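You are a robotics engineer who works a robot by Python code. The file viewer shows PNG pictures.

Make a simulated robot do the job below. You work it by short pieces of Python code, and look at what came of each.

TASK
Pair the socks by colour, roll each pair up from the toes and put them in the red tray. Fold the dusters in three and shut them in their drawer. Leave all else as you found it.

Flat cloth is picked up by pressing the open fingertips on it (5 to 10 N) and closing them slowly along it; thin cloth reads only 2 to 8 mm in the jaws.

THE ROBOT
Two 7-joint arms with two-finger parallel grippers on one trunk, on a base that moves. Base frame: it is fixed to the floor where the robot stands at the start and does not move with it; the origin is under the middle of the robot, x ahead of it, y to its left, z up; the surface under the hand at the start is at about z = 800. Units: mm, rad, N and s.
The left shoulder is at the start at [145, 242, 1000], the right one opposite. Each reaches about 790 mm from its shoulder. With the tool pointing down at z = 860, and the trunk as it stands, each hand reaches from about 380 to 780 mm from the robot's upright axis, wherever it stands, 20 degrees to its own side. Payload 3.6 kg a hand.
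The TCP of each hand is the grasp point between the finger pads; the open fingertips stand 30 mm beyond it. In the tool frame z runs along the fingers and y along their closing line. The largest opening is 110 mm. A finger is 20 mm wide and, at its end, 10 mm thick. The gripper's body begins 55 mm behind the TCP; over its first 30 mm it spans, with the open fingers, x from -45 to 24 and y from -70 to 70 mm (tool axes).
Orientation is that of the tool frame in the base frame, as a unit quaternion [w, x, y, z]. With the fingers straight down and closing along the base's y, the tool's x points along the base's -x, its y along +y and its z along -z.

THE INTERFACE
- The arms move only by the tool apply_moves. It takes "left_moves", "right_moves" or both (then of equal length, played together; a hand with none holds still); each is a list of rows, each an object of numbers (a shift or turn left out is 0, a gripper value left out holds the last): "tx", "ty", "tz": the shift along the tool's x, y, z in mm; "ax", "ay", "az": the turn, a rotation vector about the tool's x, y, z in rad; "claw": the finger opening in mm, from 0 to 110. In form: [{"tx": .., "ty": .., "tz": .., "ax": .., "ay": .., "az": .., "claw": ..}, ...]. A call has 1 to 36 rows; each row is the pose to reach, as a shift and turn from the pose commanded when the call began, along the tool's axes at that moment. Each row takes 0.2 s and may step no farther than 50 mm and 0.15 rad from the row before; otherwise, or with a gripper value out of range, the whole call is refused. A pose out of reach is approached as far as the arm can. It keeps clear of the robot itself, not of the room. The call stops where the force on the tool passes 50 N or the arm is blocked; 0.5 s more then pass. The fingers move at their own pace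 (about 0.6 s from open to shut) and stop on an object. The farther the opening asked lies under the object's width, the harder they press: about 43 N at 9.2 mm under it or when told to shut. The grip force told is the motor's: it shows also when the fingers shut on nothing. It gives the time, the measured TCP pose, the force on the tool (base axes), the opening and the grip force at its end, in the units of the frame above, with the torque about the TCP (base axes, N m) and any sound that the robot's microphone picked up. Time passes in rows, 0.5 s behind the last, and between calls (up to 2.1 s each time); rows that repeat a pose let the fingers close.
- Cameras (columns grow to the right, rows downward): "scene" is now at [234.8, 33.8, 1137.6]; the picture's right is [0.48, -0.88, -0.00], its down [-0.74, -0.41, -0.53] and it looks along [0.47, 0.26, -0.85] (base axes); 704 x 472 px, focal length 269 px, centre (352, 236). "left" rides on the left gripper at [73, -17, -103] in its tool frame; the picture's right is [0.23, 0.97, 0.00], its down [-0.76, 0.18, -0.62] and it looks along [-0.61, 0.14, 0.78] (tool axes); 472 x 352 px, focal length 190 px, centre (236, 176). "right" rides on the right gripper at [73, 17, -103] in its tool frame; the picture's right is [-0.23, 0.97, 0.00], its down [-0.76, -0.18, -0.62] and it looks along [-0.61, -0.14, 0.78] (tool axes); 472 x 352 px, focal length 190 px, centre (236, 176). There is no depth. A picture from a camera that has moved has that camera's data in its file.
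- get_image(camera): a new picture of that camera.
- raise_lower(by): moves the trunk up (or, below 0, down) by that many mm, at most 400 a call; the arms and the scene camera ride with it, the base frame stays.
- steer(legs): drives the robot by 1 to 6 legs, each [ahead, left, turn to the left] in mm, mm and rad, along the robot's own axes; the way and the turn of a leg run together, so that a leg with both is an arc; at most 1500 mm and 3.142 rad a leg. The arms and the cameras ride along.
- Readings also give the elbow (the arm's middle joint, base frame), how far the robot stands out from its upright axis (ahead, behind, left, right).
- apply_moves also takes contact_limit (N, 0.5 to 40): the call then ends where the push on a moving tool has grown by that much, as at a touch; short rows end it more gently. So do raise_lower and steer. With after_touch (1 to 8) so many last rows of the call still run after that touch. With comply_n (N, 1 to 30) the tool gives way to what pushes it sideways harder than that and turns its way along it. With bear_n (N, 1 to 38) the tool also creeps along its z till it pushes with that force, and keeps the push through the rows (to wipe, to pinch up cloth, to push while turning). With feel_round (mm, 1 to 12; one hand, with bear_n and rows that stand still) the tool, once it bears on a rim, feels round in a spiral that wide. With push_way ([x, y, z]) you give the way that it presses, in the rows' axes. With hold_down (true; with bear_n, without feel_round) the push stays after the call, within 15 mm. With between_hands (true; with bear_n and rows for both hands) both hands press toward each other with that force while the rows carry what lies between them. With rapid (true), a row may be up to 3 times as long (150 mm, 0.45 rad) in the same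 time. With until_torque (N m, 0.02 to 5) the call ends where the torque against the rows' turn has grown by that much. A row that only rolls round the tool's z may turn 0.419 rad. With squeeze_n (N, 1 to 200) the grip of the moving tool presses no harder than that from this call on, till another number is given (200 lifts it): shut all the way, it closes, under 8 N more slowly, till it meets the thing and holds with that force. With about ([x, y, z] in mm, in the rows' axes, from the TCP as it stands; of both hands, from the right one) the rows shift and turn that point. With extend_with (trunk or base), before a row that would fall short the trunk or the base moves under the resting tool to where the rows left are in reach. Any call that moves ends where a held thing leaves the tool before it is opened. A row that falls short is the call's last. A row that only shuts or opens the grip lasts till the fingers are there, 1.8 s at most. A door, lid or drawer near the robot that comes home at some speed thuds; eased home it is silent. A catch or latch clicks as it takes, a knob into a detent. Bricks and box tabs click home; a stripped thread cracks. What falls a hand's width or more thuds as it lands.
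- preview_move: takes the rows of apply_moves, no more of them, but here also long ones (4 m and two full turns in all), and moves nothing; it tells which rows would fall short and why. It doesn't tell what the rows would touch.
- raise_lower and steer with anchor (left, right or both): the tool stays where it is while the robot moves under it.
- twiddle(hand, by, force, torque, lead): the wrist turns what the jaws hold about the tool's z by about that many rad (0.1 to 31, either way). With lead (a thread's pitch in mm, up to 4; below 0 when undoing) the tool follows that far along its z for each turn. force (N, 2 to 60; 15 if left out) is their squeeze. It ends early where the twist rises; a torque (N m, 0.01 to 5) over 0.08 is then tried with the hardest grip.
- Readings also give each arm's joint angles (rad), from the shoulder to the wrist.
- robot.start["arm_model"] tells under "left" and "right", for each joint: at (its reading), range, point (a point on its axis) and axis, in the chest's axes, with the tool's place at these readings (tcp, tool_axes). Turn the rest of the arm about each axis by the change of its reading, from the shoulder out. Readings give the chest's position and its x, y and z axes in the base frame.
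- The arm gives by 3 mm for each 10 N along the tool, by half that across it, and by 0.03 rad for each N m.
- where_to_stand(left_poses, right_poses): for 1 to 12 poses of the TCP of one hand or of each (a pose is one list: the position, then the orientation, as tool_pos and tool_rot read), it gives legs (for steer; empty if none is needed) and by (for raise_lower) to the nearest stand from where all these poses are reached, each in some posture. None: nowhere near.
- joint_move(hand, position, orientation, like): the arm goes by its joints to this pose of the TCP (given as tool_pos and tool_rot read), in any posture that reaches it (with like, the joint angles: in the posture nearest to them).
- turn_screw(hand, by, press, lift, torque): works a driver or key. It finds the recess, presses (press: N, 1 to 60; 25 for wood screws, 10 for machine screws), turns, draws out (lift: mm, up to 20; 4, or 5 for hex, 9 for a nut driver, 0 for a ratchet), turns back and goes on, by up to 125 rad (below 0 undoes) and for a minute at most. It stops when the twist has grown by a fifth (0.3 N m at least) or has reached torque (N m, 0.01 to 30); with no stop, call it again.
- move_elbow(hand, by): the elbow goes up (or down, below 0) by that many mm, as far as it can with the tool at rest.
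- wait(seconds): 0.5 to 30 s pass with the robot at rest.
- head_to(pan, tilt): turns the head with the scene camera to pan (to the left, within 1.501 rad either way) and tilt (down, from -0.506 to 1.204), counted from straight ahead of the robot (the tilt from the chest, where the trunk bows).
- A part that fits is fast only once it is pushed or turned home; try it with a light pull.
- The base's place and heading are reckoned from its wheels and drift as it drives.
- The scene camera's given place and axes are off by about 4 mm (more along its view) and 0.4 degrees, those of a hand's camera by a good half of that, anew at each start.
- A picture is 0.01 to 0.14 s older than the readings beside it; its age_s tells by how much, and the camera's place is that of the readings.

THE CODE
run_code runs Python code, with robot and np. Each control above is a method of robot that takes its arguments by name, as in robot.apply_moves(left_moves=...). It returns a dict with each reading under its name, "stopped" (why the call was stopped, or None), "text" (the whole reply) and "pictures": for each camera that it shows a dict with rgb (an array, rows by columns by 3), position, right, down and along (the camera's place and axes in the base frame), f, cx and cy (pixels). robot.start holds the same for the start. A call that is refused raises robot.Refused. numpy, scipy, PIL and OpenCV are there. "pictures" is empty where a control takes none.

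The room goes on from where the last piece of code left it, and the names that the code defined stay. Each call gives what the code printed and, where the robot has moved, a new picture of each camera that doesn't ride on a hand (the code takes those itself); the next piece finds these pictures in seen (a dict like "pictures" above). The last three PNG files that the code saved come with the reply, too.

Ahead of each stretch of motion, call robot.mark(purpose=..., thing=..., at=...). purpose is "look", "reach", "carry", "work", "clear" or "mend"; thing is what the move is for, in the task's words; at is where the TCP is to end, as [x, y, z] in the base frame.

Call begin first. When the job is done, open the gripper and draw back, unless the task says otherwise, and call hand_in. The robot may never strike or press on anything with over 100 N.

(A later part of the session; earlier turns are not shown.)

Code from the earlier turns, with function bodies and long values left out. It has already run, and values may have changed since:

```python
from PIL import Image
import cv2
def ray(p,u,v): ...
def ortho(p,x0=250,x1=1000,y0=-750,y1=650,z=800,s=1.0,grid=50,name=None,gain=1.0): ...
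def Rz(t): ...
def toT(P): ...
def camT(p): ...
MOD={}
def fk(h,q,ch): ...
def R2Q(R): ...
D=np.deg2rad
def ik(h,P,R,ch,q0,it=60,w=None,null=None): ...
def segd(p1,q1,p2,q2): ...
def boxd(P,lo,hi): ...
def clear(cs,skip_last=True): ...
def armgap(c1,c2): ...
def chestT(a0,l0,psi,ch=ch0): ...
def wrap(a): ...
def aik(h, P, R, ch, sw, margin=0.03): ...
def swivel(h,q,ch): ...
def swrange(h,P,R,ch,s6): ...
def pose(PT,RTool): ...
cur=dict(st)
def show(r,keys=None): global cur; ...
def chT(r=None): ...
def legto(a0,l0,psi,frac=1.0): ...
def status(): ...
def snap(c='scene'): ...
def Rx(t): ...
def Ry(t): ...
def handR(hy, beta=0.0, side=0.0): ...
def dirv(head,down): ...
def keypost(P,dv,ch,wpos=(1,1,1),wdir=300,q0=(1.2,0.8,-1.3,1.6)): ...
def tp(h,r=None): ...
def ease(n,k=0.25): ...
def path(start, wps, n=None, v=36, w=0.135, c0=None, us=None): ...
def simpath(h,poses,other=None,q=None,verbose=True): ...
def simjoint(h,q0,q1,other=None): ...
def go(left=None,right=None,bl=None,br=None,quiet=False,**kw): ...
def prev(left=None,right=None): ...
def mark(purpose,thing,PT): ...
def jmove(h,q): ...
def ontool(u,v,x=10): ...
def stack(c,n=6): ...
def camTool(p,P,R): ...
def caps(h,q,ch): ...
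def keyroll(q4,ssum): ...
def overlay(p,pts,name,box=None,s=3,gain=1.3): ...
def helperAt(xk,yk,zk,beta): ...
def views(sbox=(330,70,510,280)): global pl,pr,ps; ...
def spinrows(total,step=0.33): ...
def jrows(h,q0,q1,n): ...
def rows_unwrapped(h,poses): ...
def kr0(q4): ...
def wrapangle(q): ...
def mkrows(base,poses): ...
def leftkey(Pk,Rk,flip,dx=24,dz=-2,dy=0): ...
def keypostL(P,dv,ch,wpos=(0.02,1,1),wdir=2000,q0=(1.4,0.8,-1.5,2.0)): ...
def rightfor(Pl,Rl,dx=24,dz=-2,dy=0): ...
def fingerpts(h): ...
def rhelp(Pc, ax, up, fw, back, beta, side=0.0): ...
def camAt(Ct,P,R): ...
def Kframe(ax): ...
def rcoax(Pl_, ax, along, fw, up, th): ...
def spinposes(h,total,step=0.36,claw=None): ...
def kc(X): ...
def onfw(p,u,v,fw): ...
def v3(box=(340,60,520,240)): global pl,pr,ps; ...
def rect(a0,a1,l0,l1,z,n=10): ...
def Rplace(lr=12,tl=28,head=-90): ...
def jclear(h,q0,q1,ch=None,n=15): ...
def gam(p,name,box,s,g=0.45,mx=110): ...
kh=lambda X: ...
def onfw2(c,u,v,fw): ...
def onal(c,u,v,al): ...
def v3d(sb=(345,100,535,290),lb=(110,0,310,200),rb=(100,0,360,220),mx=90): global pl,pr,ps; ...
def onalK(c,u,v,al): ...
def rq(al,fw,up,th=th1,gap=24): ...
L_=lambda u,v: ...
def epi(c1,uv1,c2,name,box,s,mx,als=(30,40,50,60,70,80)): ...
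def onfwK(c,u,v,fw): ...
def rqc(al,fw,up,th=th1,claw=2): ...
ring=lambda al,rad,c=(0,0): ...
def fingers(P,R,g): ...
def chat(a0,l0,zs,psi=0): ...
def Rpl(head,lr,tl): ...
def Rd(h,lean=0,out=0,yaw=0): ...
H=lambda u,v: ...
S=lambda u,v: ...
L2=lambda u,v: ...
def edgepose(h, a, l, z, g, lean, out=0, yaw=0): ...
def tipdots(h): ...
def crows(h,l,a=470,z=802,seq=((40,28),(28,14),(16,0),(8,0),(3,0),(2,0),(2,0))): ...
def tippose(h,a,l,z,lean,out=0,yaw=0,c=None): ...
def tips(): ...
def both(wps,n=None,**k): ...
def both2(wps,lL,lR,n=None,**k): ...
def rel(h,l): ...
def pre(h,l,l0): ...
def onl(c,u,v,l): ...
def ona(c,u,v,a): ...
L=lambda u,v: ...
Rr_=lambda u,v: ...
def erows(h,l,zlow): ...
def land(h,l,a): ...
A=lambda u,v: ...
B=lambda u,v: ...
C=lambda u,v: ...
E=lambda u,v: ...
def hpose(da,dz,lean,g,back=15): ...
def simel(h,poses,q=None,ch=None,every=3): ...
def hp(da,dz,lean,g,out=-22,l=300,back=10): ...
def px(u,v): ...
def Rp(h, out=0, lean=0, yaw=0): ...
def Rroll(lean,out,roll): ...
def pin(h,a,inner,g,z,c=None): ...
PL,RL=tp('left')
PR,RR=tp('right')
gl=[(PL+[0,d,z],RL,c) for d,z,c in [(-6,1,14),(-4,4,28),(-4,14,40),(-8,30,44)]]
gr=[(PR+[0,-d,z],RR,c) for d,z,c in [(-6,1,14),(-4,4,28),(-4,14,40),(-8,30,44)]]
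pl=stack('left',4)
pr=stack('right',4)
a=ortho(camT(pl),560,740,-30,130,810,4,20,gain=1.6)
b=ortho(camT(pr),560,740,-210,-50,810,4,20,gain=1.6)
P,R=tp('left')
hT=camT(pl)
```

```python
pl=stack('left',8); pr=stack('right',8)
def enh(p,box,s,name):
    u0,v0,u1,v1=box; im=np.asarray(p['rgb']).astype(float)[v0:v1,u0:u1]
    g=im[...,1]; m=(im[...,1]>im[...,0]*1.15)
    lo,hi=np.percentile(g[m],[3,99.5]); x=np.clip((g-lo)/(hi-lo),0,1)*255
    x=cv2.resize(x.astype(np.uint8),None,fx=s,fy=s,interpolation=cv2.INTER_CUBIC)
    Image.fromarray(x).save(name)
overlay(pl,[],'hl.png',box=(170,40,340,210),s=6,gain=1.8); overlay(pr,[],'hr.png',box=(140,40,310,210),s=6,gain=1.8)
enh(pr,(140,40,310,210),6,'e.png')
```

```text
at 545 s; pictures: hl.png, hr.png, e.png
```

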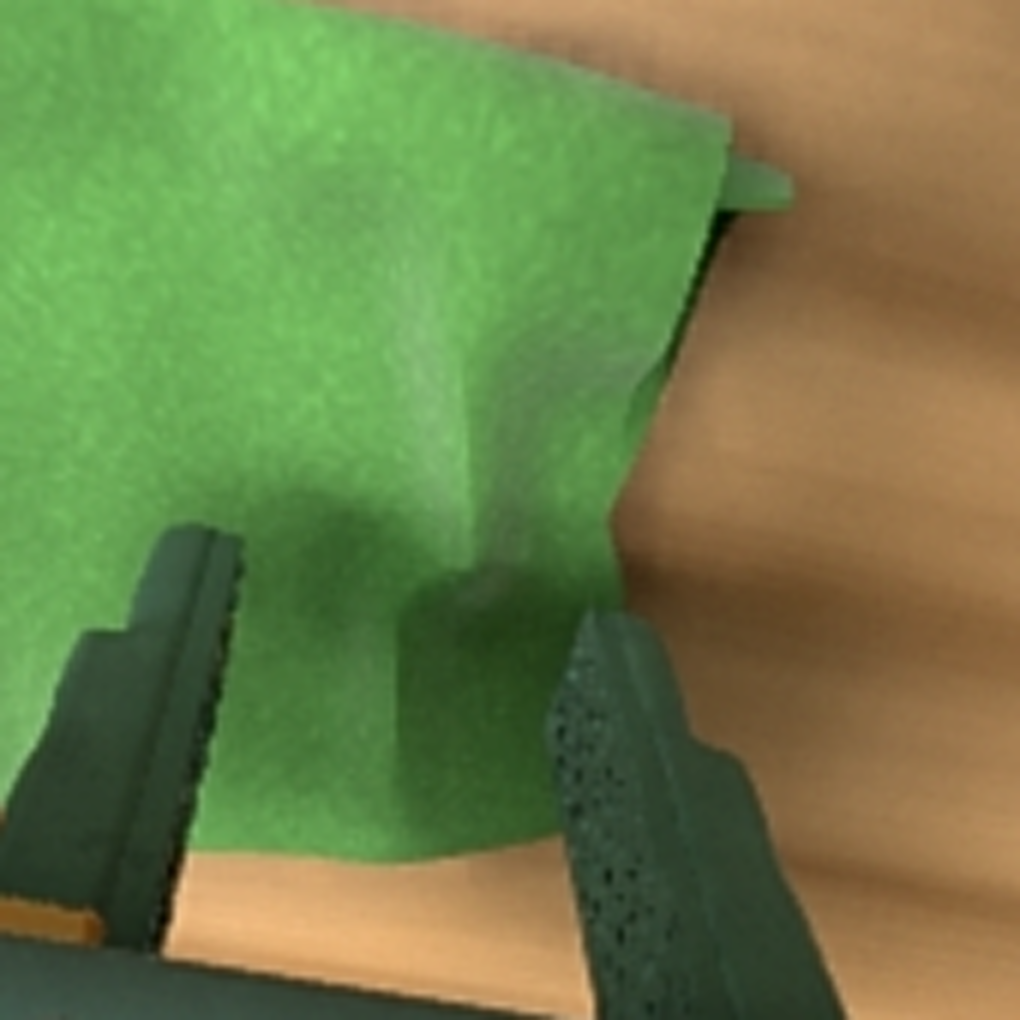

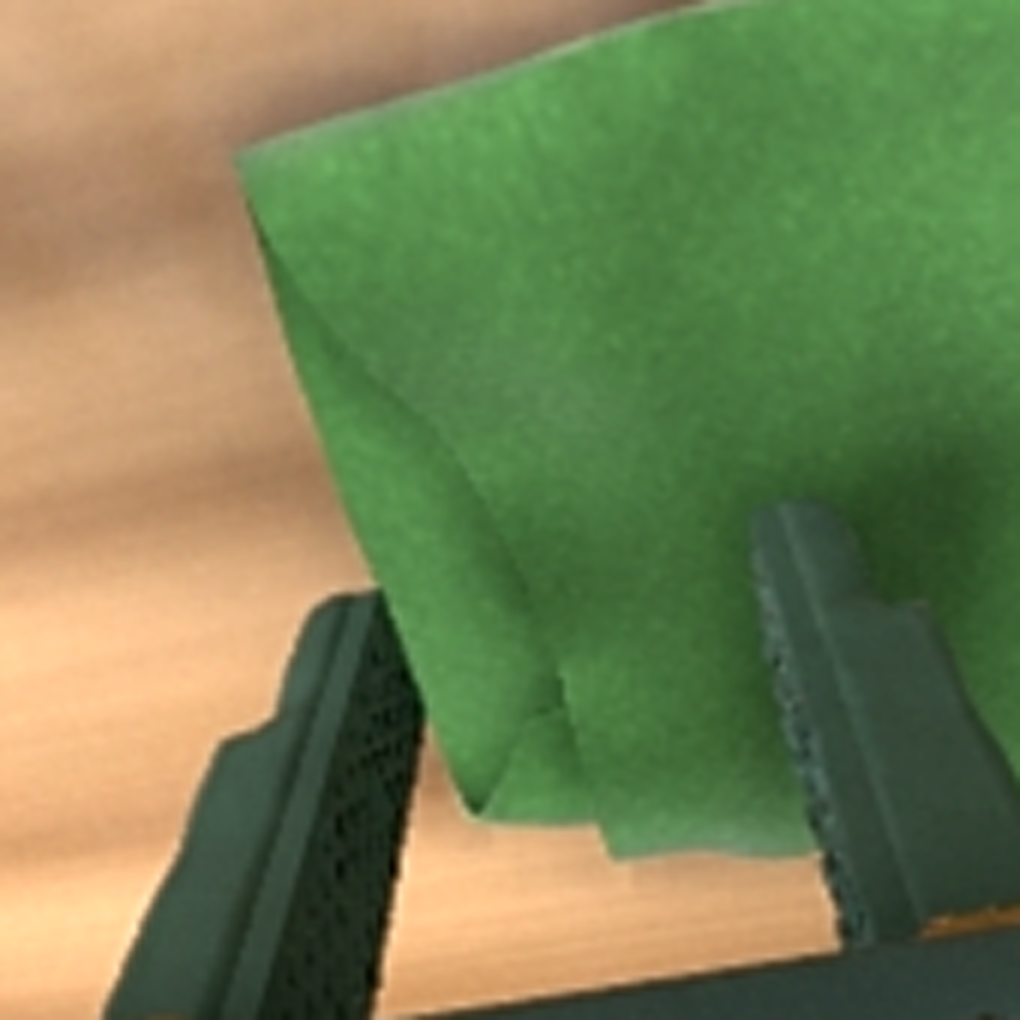

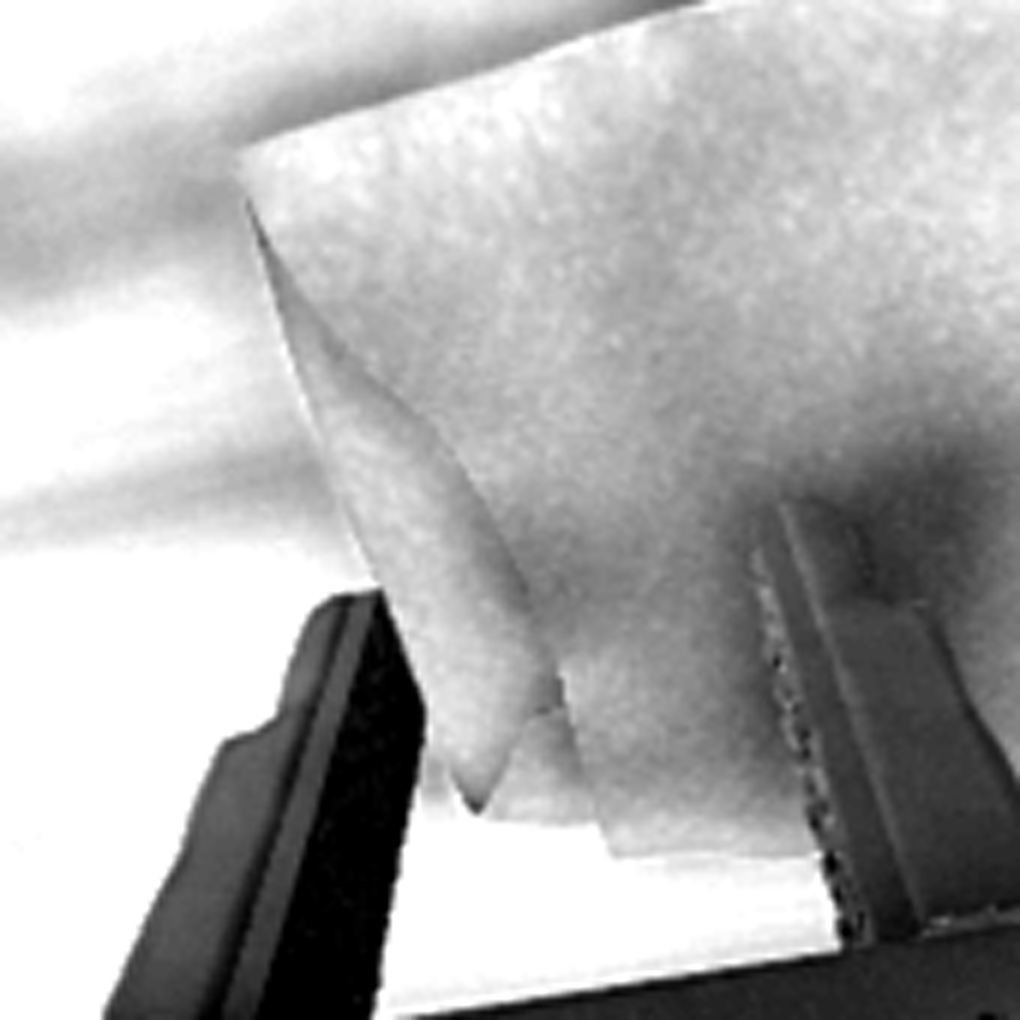

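```python
gl=path(tp('left'),[(np.array([643,50,852.]),Rp('left'),40),(np.array([641,45,838.]),Rp('left'),40)],n=4,c0=44)
gr=path(tp('right'),[(np.array([642,-130,852.]),Rp('right'),40),(np.array([640,-125,838.]),Rp('right'),40)],n=4,c0=44)
mark('reach','green duster',gl[-1][0])
r=go(left=gl,right=gr)
PL,RL=tp('left'); PR,RR=tp('right')
s=np.r_[0,0,ease(8,0.35)]
gl=[(PL+[-145*x,0,0],RL,None) for x in s]; gr=[(PR+[-144*x,0,0],RR,None) for x in s]
simpath('left',gl); simpath('right',gr); t=prev(left=gl,right=gr)
if 'every row' in t:
    mark('work','green duster',gl[-1][0])
    r=go(left=gl,right=gr,bear_n=5)
    pl=stack('left',4); pr=stack('right',4)
    a=ortho(camT(pl),410,600,-40,130,812,4,20,gain=1.6); b=ortho(camT(pr),410,600,-210,-40,812,4,20,gain=1.6)
    Image.fromarray(np.hstack([a,b])).save('o.png')
    overlay(stack('scene',4),[],'s0.png',box=(320,190,540,350),s=5,gain=1.3)
```

```text
t 546.9 stopped: None
left T [641.3  45.6 837.4] F [-0.  -0.3 -0.3] gap 39.8 grip 0.0 q [ 0.91 -0.24 -0.07  1.19  0.87 -2.54  1.18] elb [367.  94. 949.]
right T [ 640.5 -124.9  838.3] F [-0.1  0.3 -0.2] gap 40.3 grip 0.1 q [ 1.44  0.15 -1.46  1.06  1.83 -1.79  1.45] elb [ 440. -332. 1063.]
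["left joints allow a turn about the tool's z of: [4.363, -2.094]", "right joints allow a turn about the tool's z of: [1.571, -4.363]"]
sim left 10 rows err 41.8 gap 6 {'shelf': 79, 'tray': 98, 'table': 72, 'drawer': 47} qend [ 0.36 -0.35 -0.16  1.94  0.83 -2.77  1.23]
sim right 10 rows err 0.0 gap 6 {'shelf': 79, 'tray': 98, 'table': 91} qend [ 1.43  0.39 -1.59  1.79  1.82 -1.81  1.98]
preview: every row is in reach
t 549.1 stopped: stopped in row 7 (right hand): the arm was blocked; the commanded pose is now the measured one
left T [588.6  47.8 835.2] F [-0.4 -0.1  0.1] gap 39.8 grip 0.1 q [ 0.72 -0.36  0.01  1.51  0.84 -2.76  1.22] elb [316.  62. 917.]
right T [ 585.4 -124.8  836.2] F [0.1 1.  0.7] gap 40.3 grip 0.1 q [ 1.43  0.28 -1.51  1.4   1.82 -1.8   1.68] elb [ 434. -370. 1058.]
['left hand out of reach, approached as far as the arm can: row 7 (row 7: joint 2, 6 at its end (1 is at the shoulder); short by 13.0 mm and 0.0 rad)', "left joints allow a turn about the tool's z of: [4.363, 0.0]", "right joints allow a turn about the tool's z of: [1.396, -4.712]", 'the left upper arm leant on something, up to 71 N', 'hardest press of base, trunk or arm so far: 61 N', 'stops so far: 1', 'stopped in row 7 (right hand): the arm was blocked; the commanded pose is now the measured one']
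at 549 s; hardest press of base, trunk or arm so far: 61 N; pictures: scene, o.png, s0.png
```

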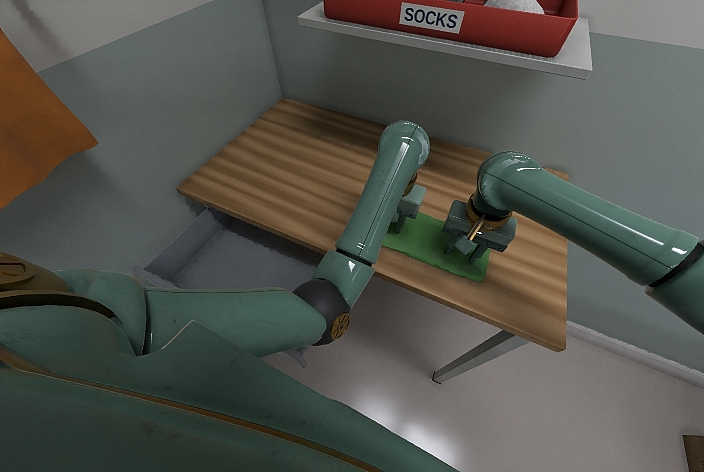

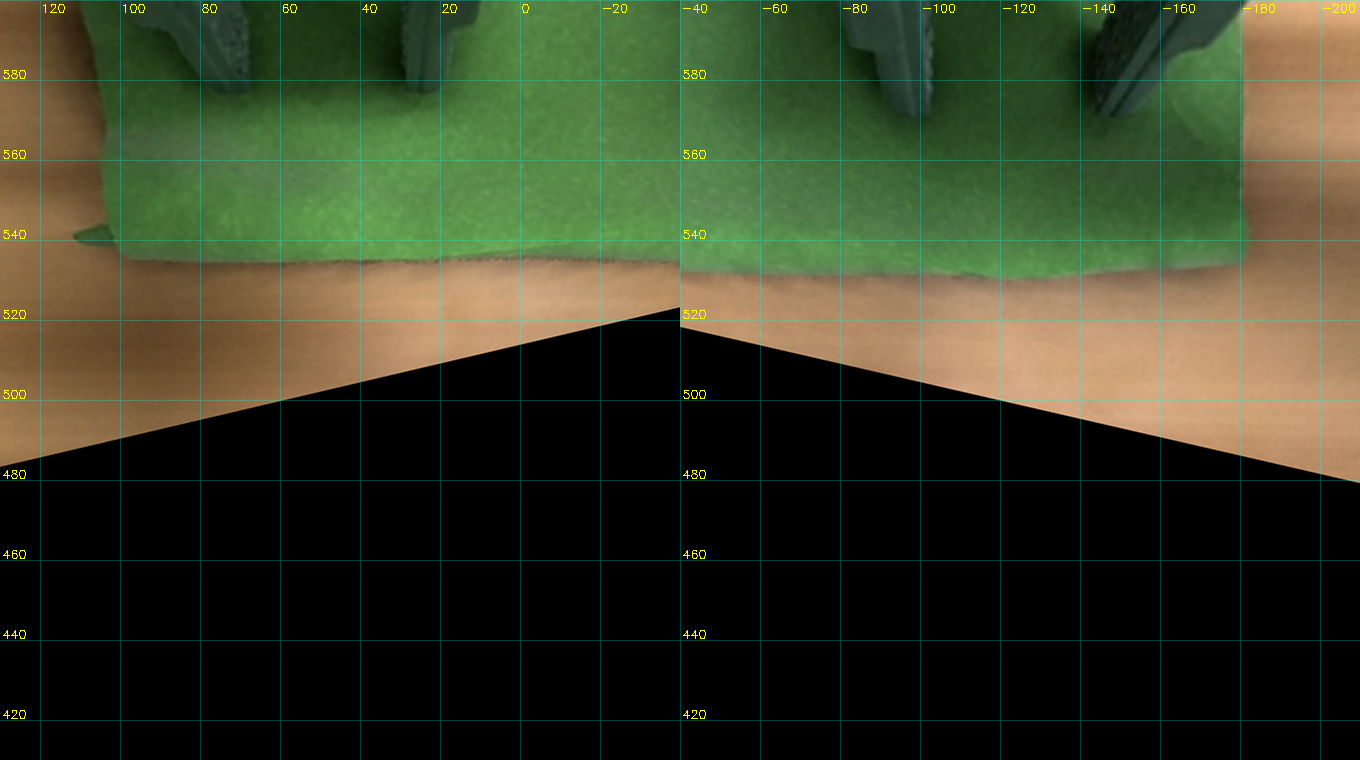

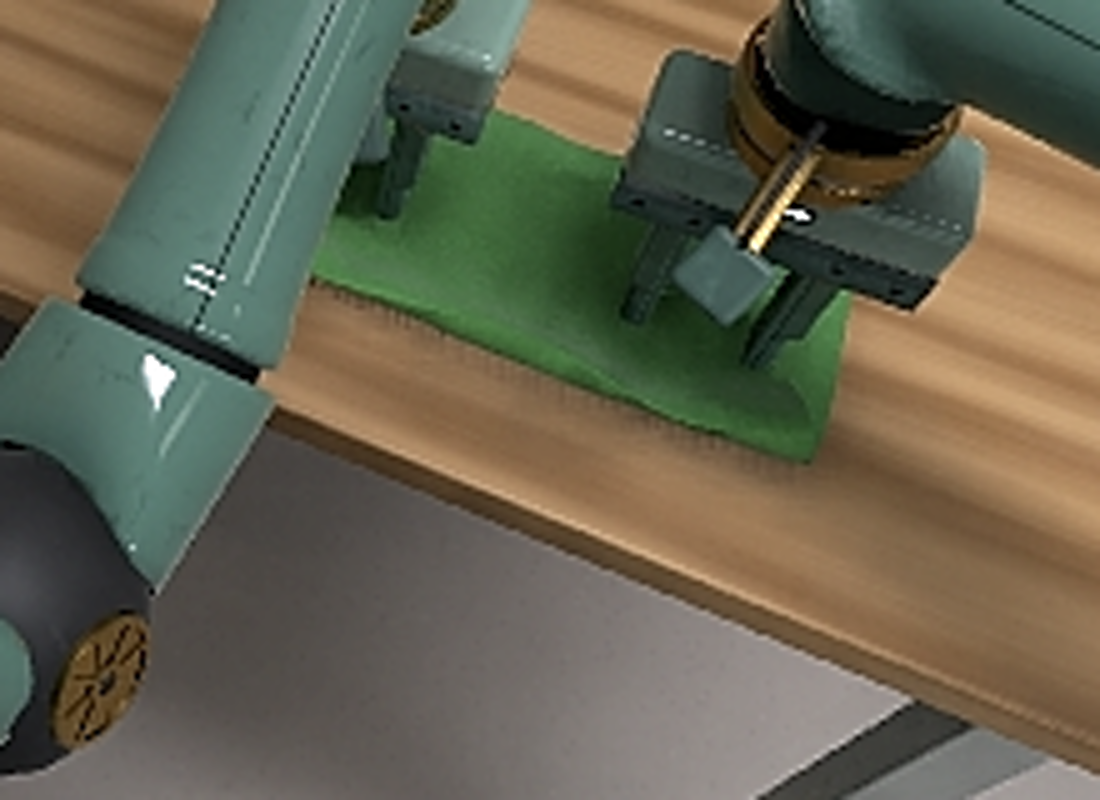

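```python
mark('mend','green duster',tp('left')[0])
r=robot.move_elbow(hand='left',by=130); show(r); status()
```

```text
t 549.5 stopped: None
left T [588.6  47.6 835.2] F [-0.3 -0.5 -0.2] gap 39.8 grip 0.0 q [ 0.71 -0.36  0.01  1.51  0.84 -2.76  1.22] elb [316.  62. 917.]
right T [ 585.3 -124.7  836.2] F [-0.1  0.8  1. ] gap 40.3 grip 0.1 q [ 1.43  0.28 -1.51  1.4   1.82 -1.8   1.68] elb [ 434. -370. 1058.]
['left hand out of reach, approached as far as the arm can: row 1', 'the left upper arm leant on something, up to 34 N', 'hardest press of base, trunk or arm so far: 61 N', 'stops so far: 1']
left swivel -108 {'shelf': 128, 'tray': 146, 'brL': 303, 'brR': 271, 'wallL': 367, 'wallB': 346, 'table': 88, 'towel': 272, 'rail': 277, 'drawer': 83, 'handle': 211}
right swivel -10 {'shelf': 130, 'tray': 147, 'brL': 431, 'brR': 223, 'wallL': 642, 'wallB': 348, 'table': 89, 'towel': 581, 'rail': 612, 'drawer': 215, 'handle': 455}
gap 8 base [ 58. -70.   0.] -0.005
at 550 s; hardest press of base, trunk or arm so far: 61 N; pictures: scene
```

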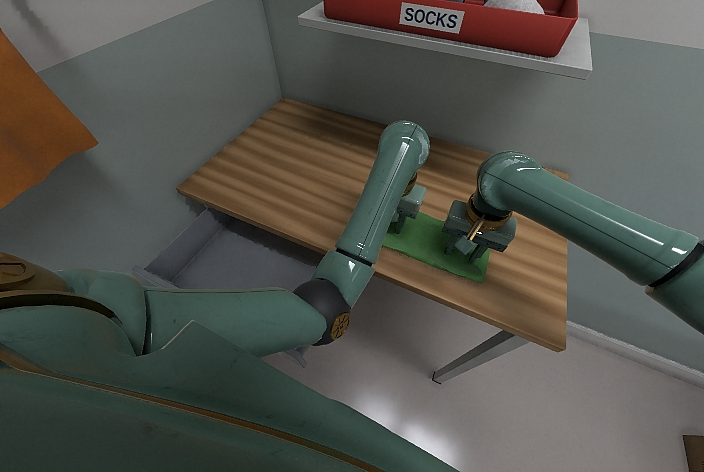

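```python
def margin(h,q):
    rng=MOD[h]['rng']; m=np.minimum(q-rng[:,0],rng[:,1]-q); return round(float(m.min()),2),int(m.argmin())+1
def check(h,poses,q=None,ch=None,other=None,pr=True):
    ch=ch or chT(); q=np.array(cur[h+'_joint angles']) if q is None else q; mn={}; em=0; mm=(9,0); q2=9; el=-1e9; sw=[]
    for P,R,c in poses:
        q,e,er=ik(h,np.asarray(P,float),R,ch,q); cs=caps(h,q,ch); em=max(em,e+er*200); mm=min(mm,margin(h,q)); q2=min(q2,q[1]); sw.append(round(np.rad2deg(swivel(h,q,ch))))
        for k,x in clear(cs).items(): mn[k]=min(mn.get(k,1e9),x)
    if pr: print('chk',h,len(poses),'err',round(em,1),'jmargin',mm,'q2min',round(q2,2),'swivel',(min(sw),max(sw),sw[-1]),{k:v for k,v in mn.items() if v<80},q.round(2))
    return q,em,mm[0],q2,mn
gl=path(tp('left'),[(np.array([600,62,856.]),Rp('left'),40),(np.array([610,130,880.]),Rp('left',lean=6),40),(np.array([600,175,885.]),Rp('left',lean=12),40)],c0=40,n=7)
gr=path(tp('right'),[(np.array([586,-120,858.]),Rp('right'),48),(np.array([586,-80,866.]),Rp('right'),76),(np.array([586,-44,857.]),Rp('right'),100),(np.array([586,-40,838.]),Rp('right'),100)],c0=40,n=7)
check('left',gl); qr=check('right',gr)[0]
check('right',[(np.array([586-x,-40,836.]),Rp('right'),None) for x in (25,50,75,92)],q=qr)
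t=prev(left=gl,right=gr)
for (a,_,_),(b,_,_) in zip(gl,gr): print(a.round(),b.round())
```

```text
chk left 7 err 7.3 jmargin (0.03, 2) q2min -0.37 swivel (-114, -109, -109) {'drawer': 74} [ 0.75 -0.24  0.24  1.76  0.9  -2.8   0.93]
chk right 7 err 0.0 jmargin (0.41, 2) q2min 0.01 swivel (-12, -9, -12) {} [ 1.44  0.01 -1.52  1.14  1.83 -1.8   1.69]
chk right 4 err 0.0 jmargin (0.45, 2) q2min 0.05 swivel (-11, -9, -9) {} [ 1.44  0.12 -1.61  1.58  1.83 -1.81  2.04]
preview: every row is in reach
[594.  53. 845.] [ 586. -124.  848.]
[602.  67. 860.] [ 586. -117.  860.]
[606.  90. 870.] [586. -95. 865.]
[609. 116. 877.] [586. -72. 866.]
[609. 141. 882.] [586. -50. 861.]
[604. 164. 884.] [586. -41. 849.]
[600. 175. 885.] [586. -40. 838.]
at 550 s; hardest press of base, trunk or arm so far: 61 N; pictures: scene
```

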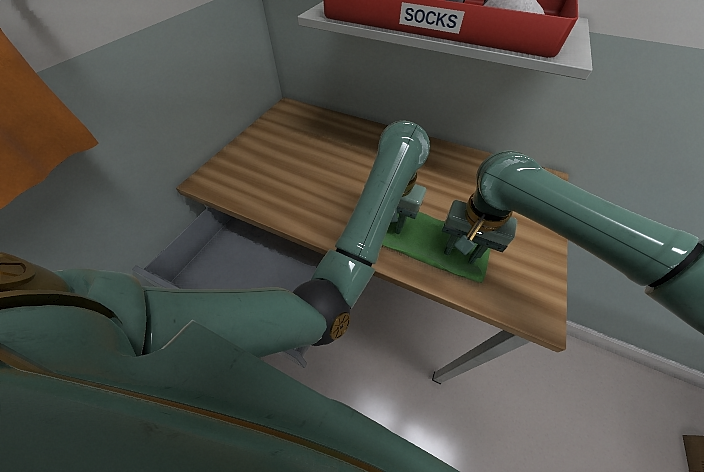

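```python
gl=path(tp('left'),[(np.array([606,64,853.]),Rp('left',out=4,lean=4),40),(np.array([625,120,872.]),Rp('left',out=12,lean=16),40),(np.array([620,160,880.]),Rp('left',out=16,lean=26),40)],c0=40,n=7)
ql=check('left',gl)[0]; simel('left',gl,every=1)
t=prev(left=gl,right=gr)
# target posture for the later overhang grip
ch=chT()
P,R,_=edgepose('left',455,100,858,40,42)
for sw in (-40,-25,-10,5):
    for q in aik('left',P,R,ch,D(sw)):
        if q[5]<0: print(sw,q.round(2),margin('left',q),fk('left',q,ch)[2][3].round(),{k:v for k,v in clear(caps('left',q,ch)).items() if v<80})
```

```text
chk left 7 err 0.0 jmargin (0.06, 2) q2min -0.34 swivel (-108, -96, -96) {'drawer': 47} [ 0.63 -0.03  0.16  1.82  1.12 -2.34  0.77]
0 [596.  53. 843.] elb [322.  66. 920.] wr [ 589.   58. 1033.] err 0.0 0.0 [ 0.74 -0.34  0.03  1.51  0.87 -2.75  1.2 ] {'drawer': 85}
1 [608.  68. 855.] elb [330.  77. 921.] wr [ 592.   83. 1044.] err 0.0 0.0 [ 0.76 -0.31  0.07  1.54  0.92 -2.72  1.15] {'drawer': 84}
2 [618.  88. 863.] elb [331.  99. 914.] wr [ 587.  114. 1049.] err 0.0 0.0 [ 0.75 -0.24  0.07  1.6   0.98 -2.65  1.08] {'drawer': 76}
3 [624. 111. 870.] elb [329. 121. 907.] wr [ 579.  146. 1051.] err 0.0 0.0 [ 0.73 -0.17  0.09  1.65  1.03 -2.56  1.  ] {'drawer': 69}
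4 [625. 132. 875.] elb [321. 141. 898.] wr [ 565.  175. 1050.] err 0.0 0.0 [ 0.7  -0.11  0.12  1.72  1.08 -2.48  0.91] {'drawer': 60}
5 [622. 151. 879.] elb [309. 158. 889.] wr [ 549.  200. 1047.] err 0.0 0.0 [ 0.65 -0.05  0.14  1.79  1.11 -2.38  0.82] {'drawer': 51}
6 [620. 160. 880.] elb [303. 165. 885.] wr [ 540.  212. 1044.] err 0.0 0.0 [ 0.63 -0.03  0.16  1.82  1.12 -2.34  0.77] {'drawer': 47}
preview: every row is in reach
at 550 s; hardest press of base, trunk or arm so far: 61 N; pictures: scene
```

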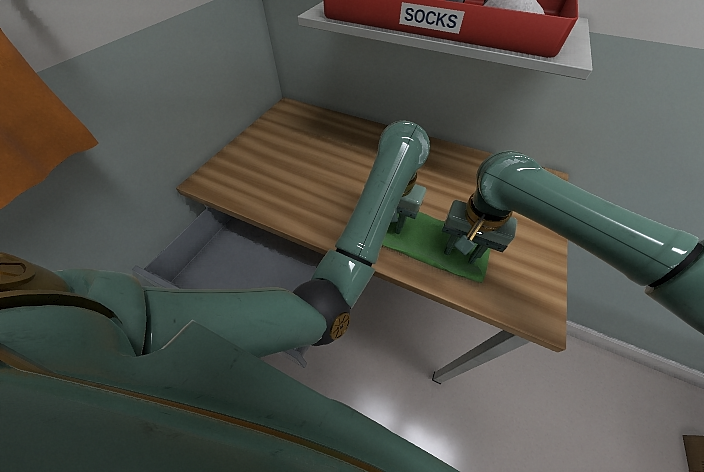

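```python
gl=path(tp('left'),[(np.array([606,64,853.]),Rp('left',out=4,lean=4),40),(np.array([628,120,872.]),Rp('left',out=11,lean=14),40),(np.array([632,160,882.]),Rp('left',out=15,lean=20),40)],c0=40,n=7)
c=check('left',gl); t=prev(left=gl,right=gr)
if c[1]<1 and 'every row' in t:
    mark('mend','green duster',gr[-1][0])
    r=go(left=gl,right=gr); status()
```

```text
chk left 7 err 0.0 jmargin (0.06, 2) q2min -0.34 swivel (-108, -99, -99) {'drawer': 65} [ 0.73 -0.07  0.19  1.7   1.14 -2.49  0.86]
preview: every row is in reach
t 551.4 stopped: None
left T [631.  158.6 882.4] F [ 0.2 -0.5  0. ] gap 39.8 grip 0.1 q [ 0.72 -0.08  0.19  1.71  1.13 -2.5   0.86] elb [329. 150. 902.]
right T [586.5 -40.  837.3] F [ 0.1  0.3 -0.1] gap 100.3 grip 0.0 q [ 1.44  0.01 -1.52  1.14  1.83 -1.79  1.69] elb [ 440. -288. 1061.]
["left joints allow a turn about the tool's z of: [4.014, -1.571]", "right joints allow a turn about the tool's z of: [1.396, -4.712]", 'the left upper arm leant on something, up to 26 N', 'hardest press of base, trunk or arm so far: 61 N', 'stops so far: 1']
left swivel -100 {'shelf': 133, 'tray': 148, 'brL': 225, 'brR': 342, 'wallL': 339, 'wallB': 331, 'table': 112, 'towel': 272, 'rail': 277, 'drawer': 64, 'handle': 156}
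right swivel -12 {'shelf': 126, 'tray': 143, 'brL': 363, 'brR': 233, 'wallL': 557, 'wallB': 347, 'table': 91, 'towel': 502, 'rail': 533, 'drawer': 163, 'handle': 401}
gap 67 base [ 58. -70.   0.] -0.005
at 551 s; hardest press of base, trunk or arm so far: 61 N; pictures: scene
```

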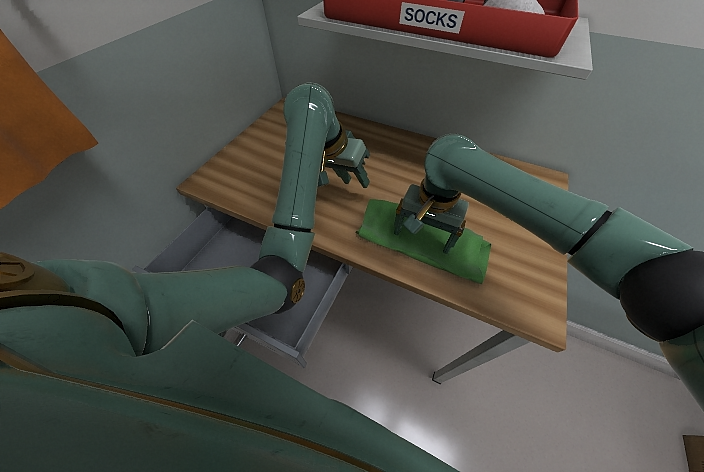

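```python
PR,RR=tp('right')
s=np.r_[0,0,ease(6,0.35)]
gr=[(PR+[-91*x,0,0],RR,None) for x in s]
c=check('right',gr); t=prev(right=gr)
if c[1]<1 and c[3]>-0.1 and 'every row' in t:
    mark('work','green duster',gr[-1][0])
    r=go(right=gr,bear_n=5)
    pr=stack('right',4); ps=stack('scene',4)
    a=ortho(camT(ps),410,620,-220,130,812,3.5,20,gain=1.3,name='o2.png'); b=ortho(camT(pr),410,620,-220,130,812,3.5,20,gain=1.6,name='o.png')
```

```text
chk right 8 err 0.0 jmargin (0.41, 2) q2min 0.01 swivel (-12, -9, -9) {} [ 1.44  0.12 -1.61  1.58  1.83 -1.8   2.03]
preview: every row is in reach
t 553.4 stopped: None
left T [630.9 159.7 882.5] F [ 0.3 -0.3 -0.1] gap 39.8 grip 0.0 q [ 0.73 -0.08  0.2   1.71  1.13 -2.51  0.86] elb [329. 150. 903.]
right T [496.7 -39.3 834.9] F [2.9 0.7 5.7] gap 100.3 grip 0.0 q [ 1.44  0.12 -1.62  1.57  1.82 -1.8   2.04] elb [ 439. -321. 1057.]
["right joints allow a turn about the tool's z of: [1.047, -5.061]", 'hardest press of base, trunk or arm so far: 61 N', 'stops so far: 1']
at 554 s; hardest press of base, trunk or arm so far: 61 N; pictures: scene, o2.png, o.png
```

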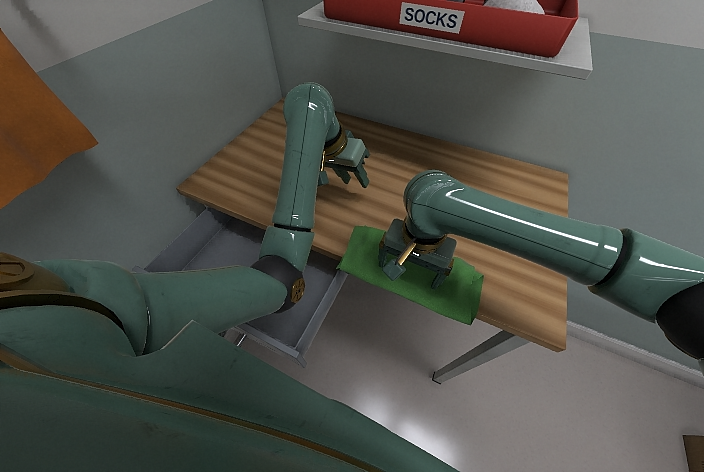

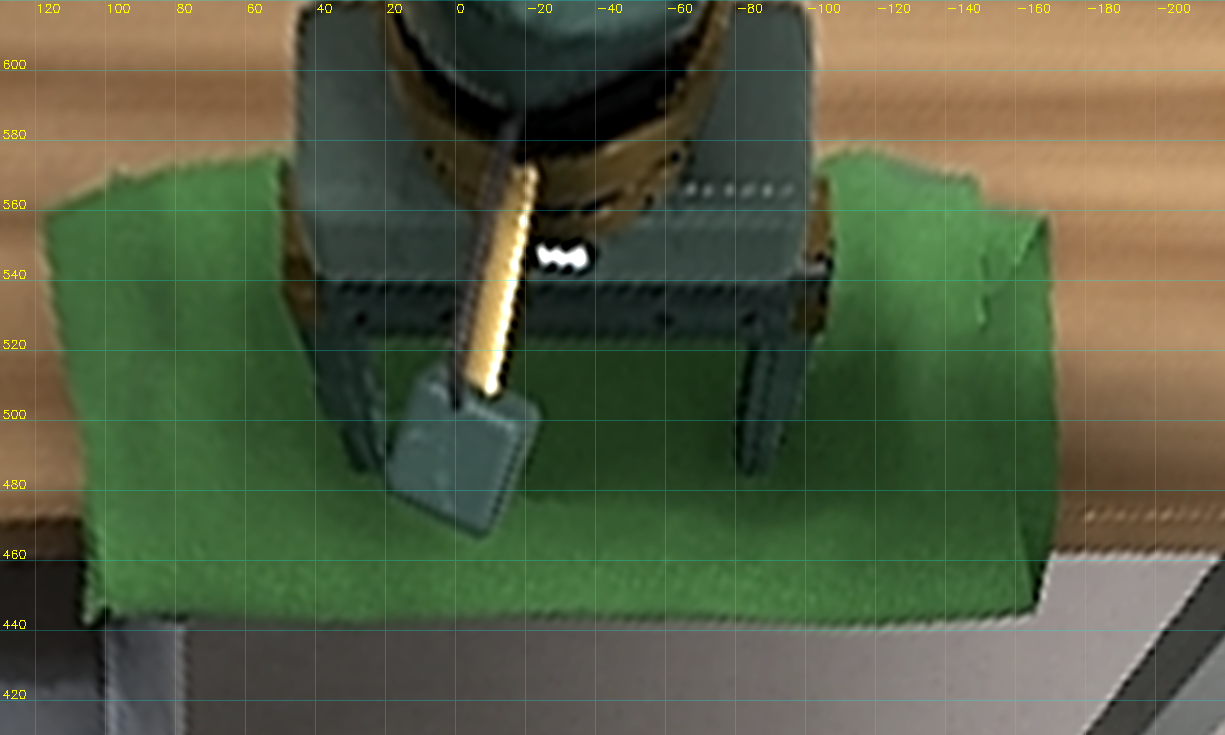

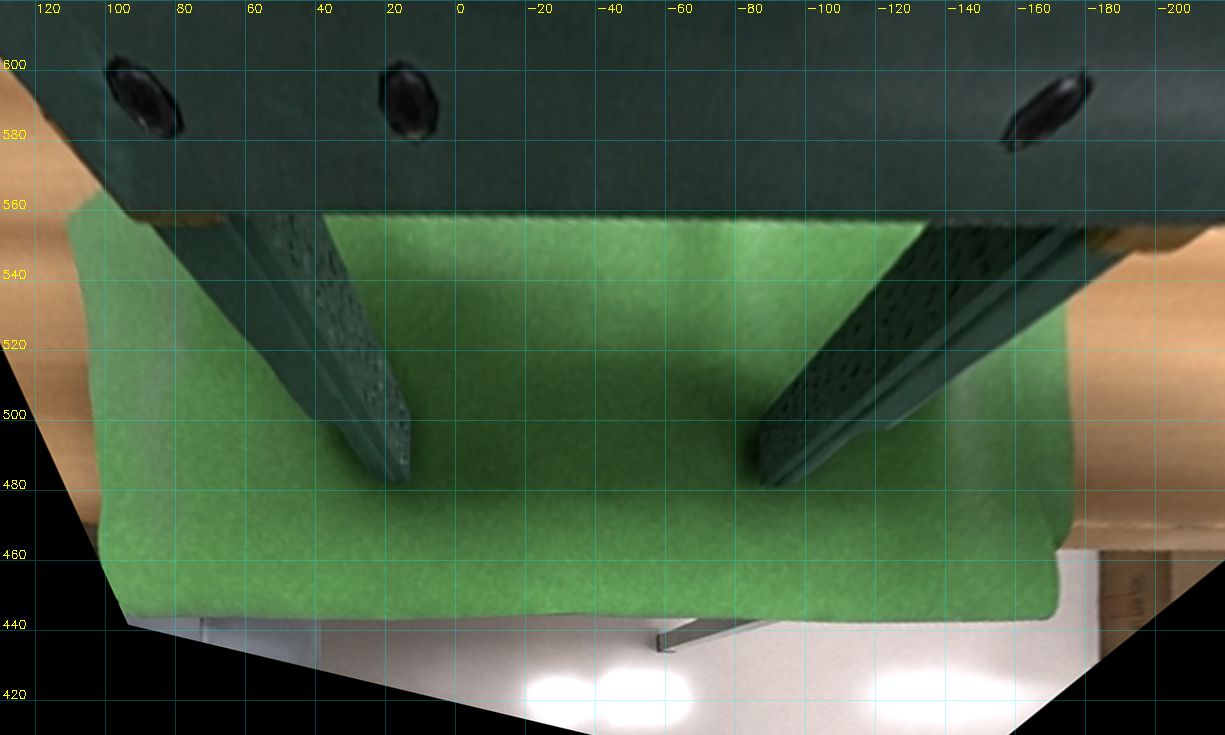

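```python
gL,gR=54,-126
ch=chT(); q0=np.array(cur['left_joint angles'])
def spre(h,l): return [edgepose(h,452,l,846,56,40),edgepose(h,429,l,815,60,43),edgepose(h,432,l,785,64,45)]
def sin_(h,l): return [edgepose(h,448,l,781,64,45),edgepose(h,463,l,781,62,45),edgepose(h,469,l,788,54,45)]
gr=path(tp('right'),[(np.array([497,-45,862.]),Rp('right'),96),(np.array([492,-95,885.]),Rd('right',20)@Rz(D(45))if False else Rz(D(45))@Rp('right'),75)]+spre('right',gR),c0=100)
qr=check('right',gr)[0]; check('right',sin_('right',gR),q=qr)
for (a,z,ln) in [(500,860,36),(480,852,38)]:
  P,R,_=edgepose('left',a,gL+8,z,40,ln)
  for sw in (-35,-20,-5):
    for q in aik('left',P,R,ch,D(sw)):
        if q[5]<0:
            print((a,z,ln),sw,q.round(2),margin('left',q),fk('left',q,ch)[2][3].round(),{k:v for k,v in clear(caps('left',q,ch)).items() if v<80})
            check('left',path((P,R),spre('left',gL)+sin_('left',gL)),q=q)
```

```text
chk right 20 err 0.0 jmargin (0.17, 4) q2min 0.13 swivel (-11, -6, -7) {} [ 1.33  0.32 -1.99  2.26  1.05 -2.29  1.29]
chk right 3 err 0.0 jmargin (0.3, 4) q2min 0.32 swivel (-4, -2, -2) {} [ 1.4   0.33 -1.99  2.19  0.99 -2.1   1.16]
(500, 860, 36) -35 [ 0.86  0.6  -1.06  2.34  1.17 -2.28  0.47] (0.17, 4) [324. 327. 951.] {}
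chk left 6 err 0.0 jmargin (0.03, 4) q2min 0.6 swivel (-39, -31, -31) {'drawer': 39} [ 0.78  0.66 -1.38  2.32  0.6  -2.01  0.51]
(500, 860, 36) -20 [ 1.13  0.69 -1.34  2.34  1.2  -2.12  0.61] (0.17, 4) [ 357.  347. 1008.] {}
chk left 6 err 0.0 jmargin (0.03, 4) q2min 0.66 swivel (-26, -19, -19) {'drawer': 39} [ 1.01  0.68 -1.62  2.32  0.69 -2.02  0.71]
(500, 860, 36) -5 [ 1.43  0.71 -1.66  2.34  1.2  -1.94  0.72] (0.17, 4) [ 385.  351. 1071.] {}
chk left 6 err 0.0 jmargin (0.03, 4) q2min 0.63 swivel (-11, -5, -5) {'drawer': 39} [ 1.27  0.64 -1.89  2.32  0.77 -1.99  0.93]
(480, 852, 38) -35 [ 0.81  0.62 -1.11  2.41  1.08 -2.29  0.52] (0.1, 4) [312. 332. 945.] {}
chk left 5 err 0.0 jmargin (0.02, 4) q2min 0.6 swivel (-39, -31, -31) {'drawer': 39} [ 0.78  0.66 -1.38  2.32  0.6  -2.01  0.51]
(480, 852, 38) -20 [ 1.1   0.7  -1.4   2.41  1.12 -2.17  0.69] (0.1, 4) [ 350.  349. 1001.] {}
chk left 5 err 0.0 jmargin (0.02, 4) q2min 0.66 swivel (-26, -20, -20) {'drawer': 39} [ 1.    0.68 -1.61  2.32  0.68 -2.02  0.7 ]
(480, 852, 38) -5 [ 1.41  0.7  -1.72  2.41  1.14 -2.01  0.83] (0.1, 4) [ 383.  349. 1063.] {}
chk left 5 err 0.0 jmargin (0.02, 4) q2min 0.64 swivel (-12, -6, -6) {'drawer': 39} [ 1.26  0.64 -1.88  2.32  0.77 -2.    0.91]
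at 554 s; hardest press of base, trunk or arm so far: 61 N; pictures: none, as the robot has not moved
```

```python
P,R,_=edgepose('left',495,gL+6,862,40,36,out=-4)
qt=[q for q in aik('left',P,R,ch,D(-14)) if q[5]<0][0]
simjoint('left',q0,qt,other=qr)
def spreL(l): return [edgepose('left',452,l,846,56,40,out=-8),edgepose('left',429,l,815,60,43,out=-8),edgepose('left',432,l,785,64,45,out=-3)]
check('left',path((P,R),spreL(gL)+sin_('left',gL)),q=qt)
t=prev(right=gr)
```

```text
0.0 [630. 160. 883.] [ 0.33 -0.25 -0.91] gap 159 {'table': 112, 'drawer': 64}
0.12 [648. 135. 944.] [ 0.46 -0.17 -0.87] gap 180 {'shelf': 104, 'table': 113, 'drawer': 78}
0.25 [650. 103. 988.] [ 0.56 -0.11 -0.82] gap 199 {'shelf': 93, 'tray': 108, 'table': 113, 'drawer': 93}
0.38 [ 639.   70. 1012.] [ 0.63 -0.08 -0.77] gap 198 {'shelf': 107, 'table': 118, 'drawer': 109}
0.5 [ 619.   41. 1016.] [ 0.68 -0.06 -0.73] gap 164 {}
0.62 [ 594.   23. 1002.] [ 0.69 -0.05 -0.72] gap 129 {}
0.75 [564.  19. 973.] [ 0.68 -0.03 -0.73] gap 101 {}
0.88 [531.  31. 937.] [ 0.65  0.01 -0.76] gap 87 {}
1.0 [494.  58. 898.] [ 0.59  0.07 -0.81] gap 82 {'towel': 110, 'drawer': 101}
chk left 6 err 0.0 jmargin (0.09, 4) q2min 0.53 swivel (-17, -4, -4) {'drawer': 39} [ 1.3   0.63 -1.92  2.32  0.78 -1.99  0.95]
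preview: every row is in reach
at 554 s; hardest press of base, trunk or arm so far: 61 N; pictures: scene
```

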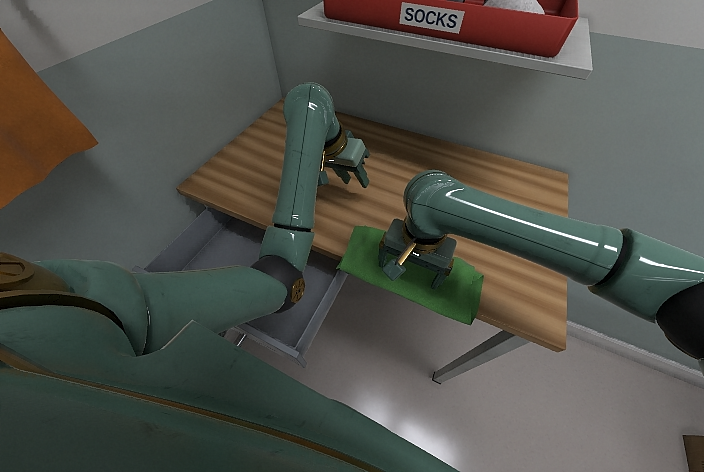

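```python
gr=path(tp('right'),[(np.array([497,-45,862.]),Rp('right'),96),(np.array([492,-95,888.]),Rz(D(45))@Rp('right'),75),edgepose('right',470,gR,854,56,38)],c0=100,w=0.145)
c=check('right',gr); t=prev(right=gr)
assert c[1]<1 and 'every row' in t
mark('reach','green duster',gr[-1][0])
r=go(right=gr)
mark('reach','green duster',P)
r=jmove('left',qt)
gl=path(tp('left'),spreL(gL),c0=40,v=26); gr=path(tp('right'),spre('right',gR),c0=56,n=len(gl))
c=check('left',gl); c2=check('right',gr); t=prev(left=gl,right=gr)
assert c[1]<1 and c2[1]<1 and 'every row' in t
mark('reach','green duster',gl[-1][0])
r=go(left=gl,right=gr)
pl=stack('left',4); pr=stack('right',4)
overlay(pl,[[475.5,gL,802],[443,gL,810],[469,gL,788]],'hl.png',s=2,gain=1.5); overlay(pr,[[475.5,gR,802],[443,gR,810],[469,gR,788]],'hr.png',s=2,gain=1.5)
```

```text
chk right 17 err 0.0 jmargin (0.24, 4) q2min 0.13 swivel (-11, -7, -7) {} [ 1.45  0.4  -1.72  2.28  1.33 -2.19  1.05]
preview: every row is in reach
t 557.7 stopped: None
left T [630.9 159.7 882.5] F [-0.  -0.5  0.3] gap 39.8 grip 0.0 q [ 0.73 -0.08  0.2   1.71  1.13 -2.51  0.86] elb [329. 150. 903.]
right T [ 472.7 -126.8  893.2] F [ 1.2  1.3 -0.4] gap 55.4 grip 0.0 q [ 1.45  0.4  -1.73  2.28  1.33 -2.18  1.05] elb [ 426. -408. 1062.]
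["right joints allow a turn about the tool's z of: [3.142, -4.538]", 'hardest press of base, trunk or arm so far: 61 N', 'stops so far: 1']
t 560.5 stopped: None
left T [493.8  58.1 897.8] F [ 0.  -1.   0.2] gap 39.8 grip 0.1 q [ 1.28  0.64 -1.5   2.34  1.3  -2.22  0.81] elb [ 382.  333. 1033.]
right T [ 472.8 -126.8  892.9] F [ 1.   0.7 -0.5] gap 55.4 grip 0.0 q [ 1.45  0.4  -1.73  2.28  1.33 -2.18  1.05] elb [ 426. -408. 1062.]
['hardest press of base, trunk or arm so far: 61 N', 'stops so far: 1']
chk left 6 err 0.0 jmargin (0.09, 4) q2min 0.53 swivel (-17, -12, -12) {'drawer': 43} [ 1.19  0.59 -1.89  2.38  0.88 -2.27  1.1 ]
chk right 6 err 0.0 jmargin (0.17, 4) q2min 0.33 swivel (-9, -7, -8) {} [ 1.32  0.33 -1.98  2.26  1.05 -2.29  1.28]
preview: right hand would fall short: row 4, 5, 6 (row 4: the arm would meet the robot's body; short by 14.0 mm and 0.017 rad; another posture of the arm reaches the last pose; with extend_with the robot looks for a place from which the rows are in reach)
Traceback (most recent call last):
  File "code246", line 10, in <module>
    assert c[1]<1 and c2[1]<1 and 'every row' in t
           ^^^^^^^^^^^^^^^^^^^^^^^^^^^^^^^^^^^^^^^
AssertionError
at 560 s; hardest press of base, trunk or arm so far: 61 N; pictures: scene
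```

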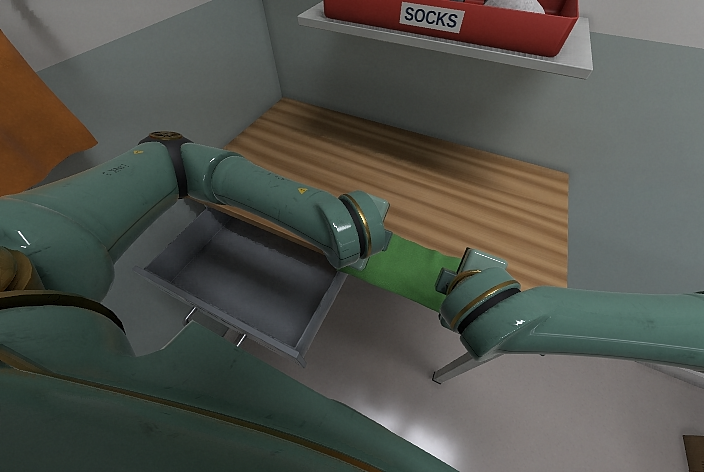

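```python
def sdown(h,l):
    o=-7 if h=='left' else 0
    return [edgepose(h,450,l,844,58,36,out=o),edgepose(h,431,l,815,70,35,out=o),edgepose(h,433,l,778,86,36,out=o*0.5)]
def sunder(h,l): return [edgepose(h,446,l,773,84,39),edgepose(h,458,l,772,80,42),edgepose(h,467,l,772,77,44)]
gl=path(tp('left'),sdown('left',gL),c0=40,v=26); gr=path(tp('right'),sdown('right',gR),c0=56,n=len(gl))
c=check('left',gl+sunder('left',gL)); c2=check('right',gr+sunder('right',gR)); t=prev(left=gl+sunder('left',gL),right=gr+sunder('right',gR))
assert c[1]<1 and c2[1]<1 and 'every row' in t
mark('reach','green duster',gl[-1][0])
r=go(left=gl,right=gr)
pl=stack('left',4); pr=stack('right',4)
overlay(pl,[[475.5,gL,802],[443,gL,810],[467,gL,772]],'hl.png',s=2,gain=1.5); overlay(pr,[[475.5,gR,802],[443,gR,810],[467,gR,772]],'hr.png',s=2,gain=1.5)
```

```text
chk left 8 err 0.0 jmargin (0.12, 4) q2min 0.56 swivel (-17, -13, -13) {'table': 71, 'drawer': 37} [ 1.13  0.67 -1.73  2.28  0.72 -1.96  0.77]
chk right 8 err 0.0 jmargin (0.21, 4) q2min 0.38 swivel (-9, -7, -8) {'table': 71} [ 1.31  0.38 -1.89  2.15  0.93 -2.07  1.04]
preview: every row is in reach
t 562.0 stopped: None
left T [450.2  51.9 828.5] F [-0.4 -1.   0.4] gap 86.2 grip 0.1 q [ 1.15  0.62 -1.69  2.33  1.04 -2.17  0.88] elb [365. 328. 998.]
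right T [ 450.2 -126.3  827.5] F [ 0.8  1.  -0.4] gap 86.1 grip 0.0 q [ 1.32  0.38 -1.85  2.22  1.11 -2.1   1.04] elb [ 411. -404. 1022.]
["left joints allow a turn about the tool's z of: [4.363, -3.491]", "right joints allow a turn about the tool's z of: [3.316, -4.538]", 'hardest press of base, trunk or arm so far: 61 N', 'stops so far: 1']
at 562 s; hardest press of base, trunk or arm so far: 61 N; pictures: scene, hl.png, hr.png
```

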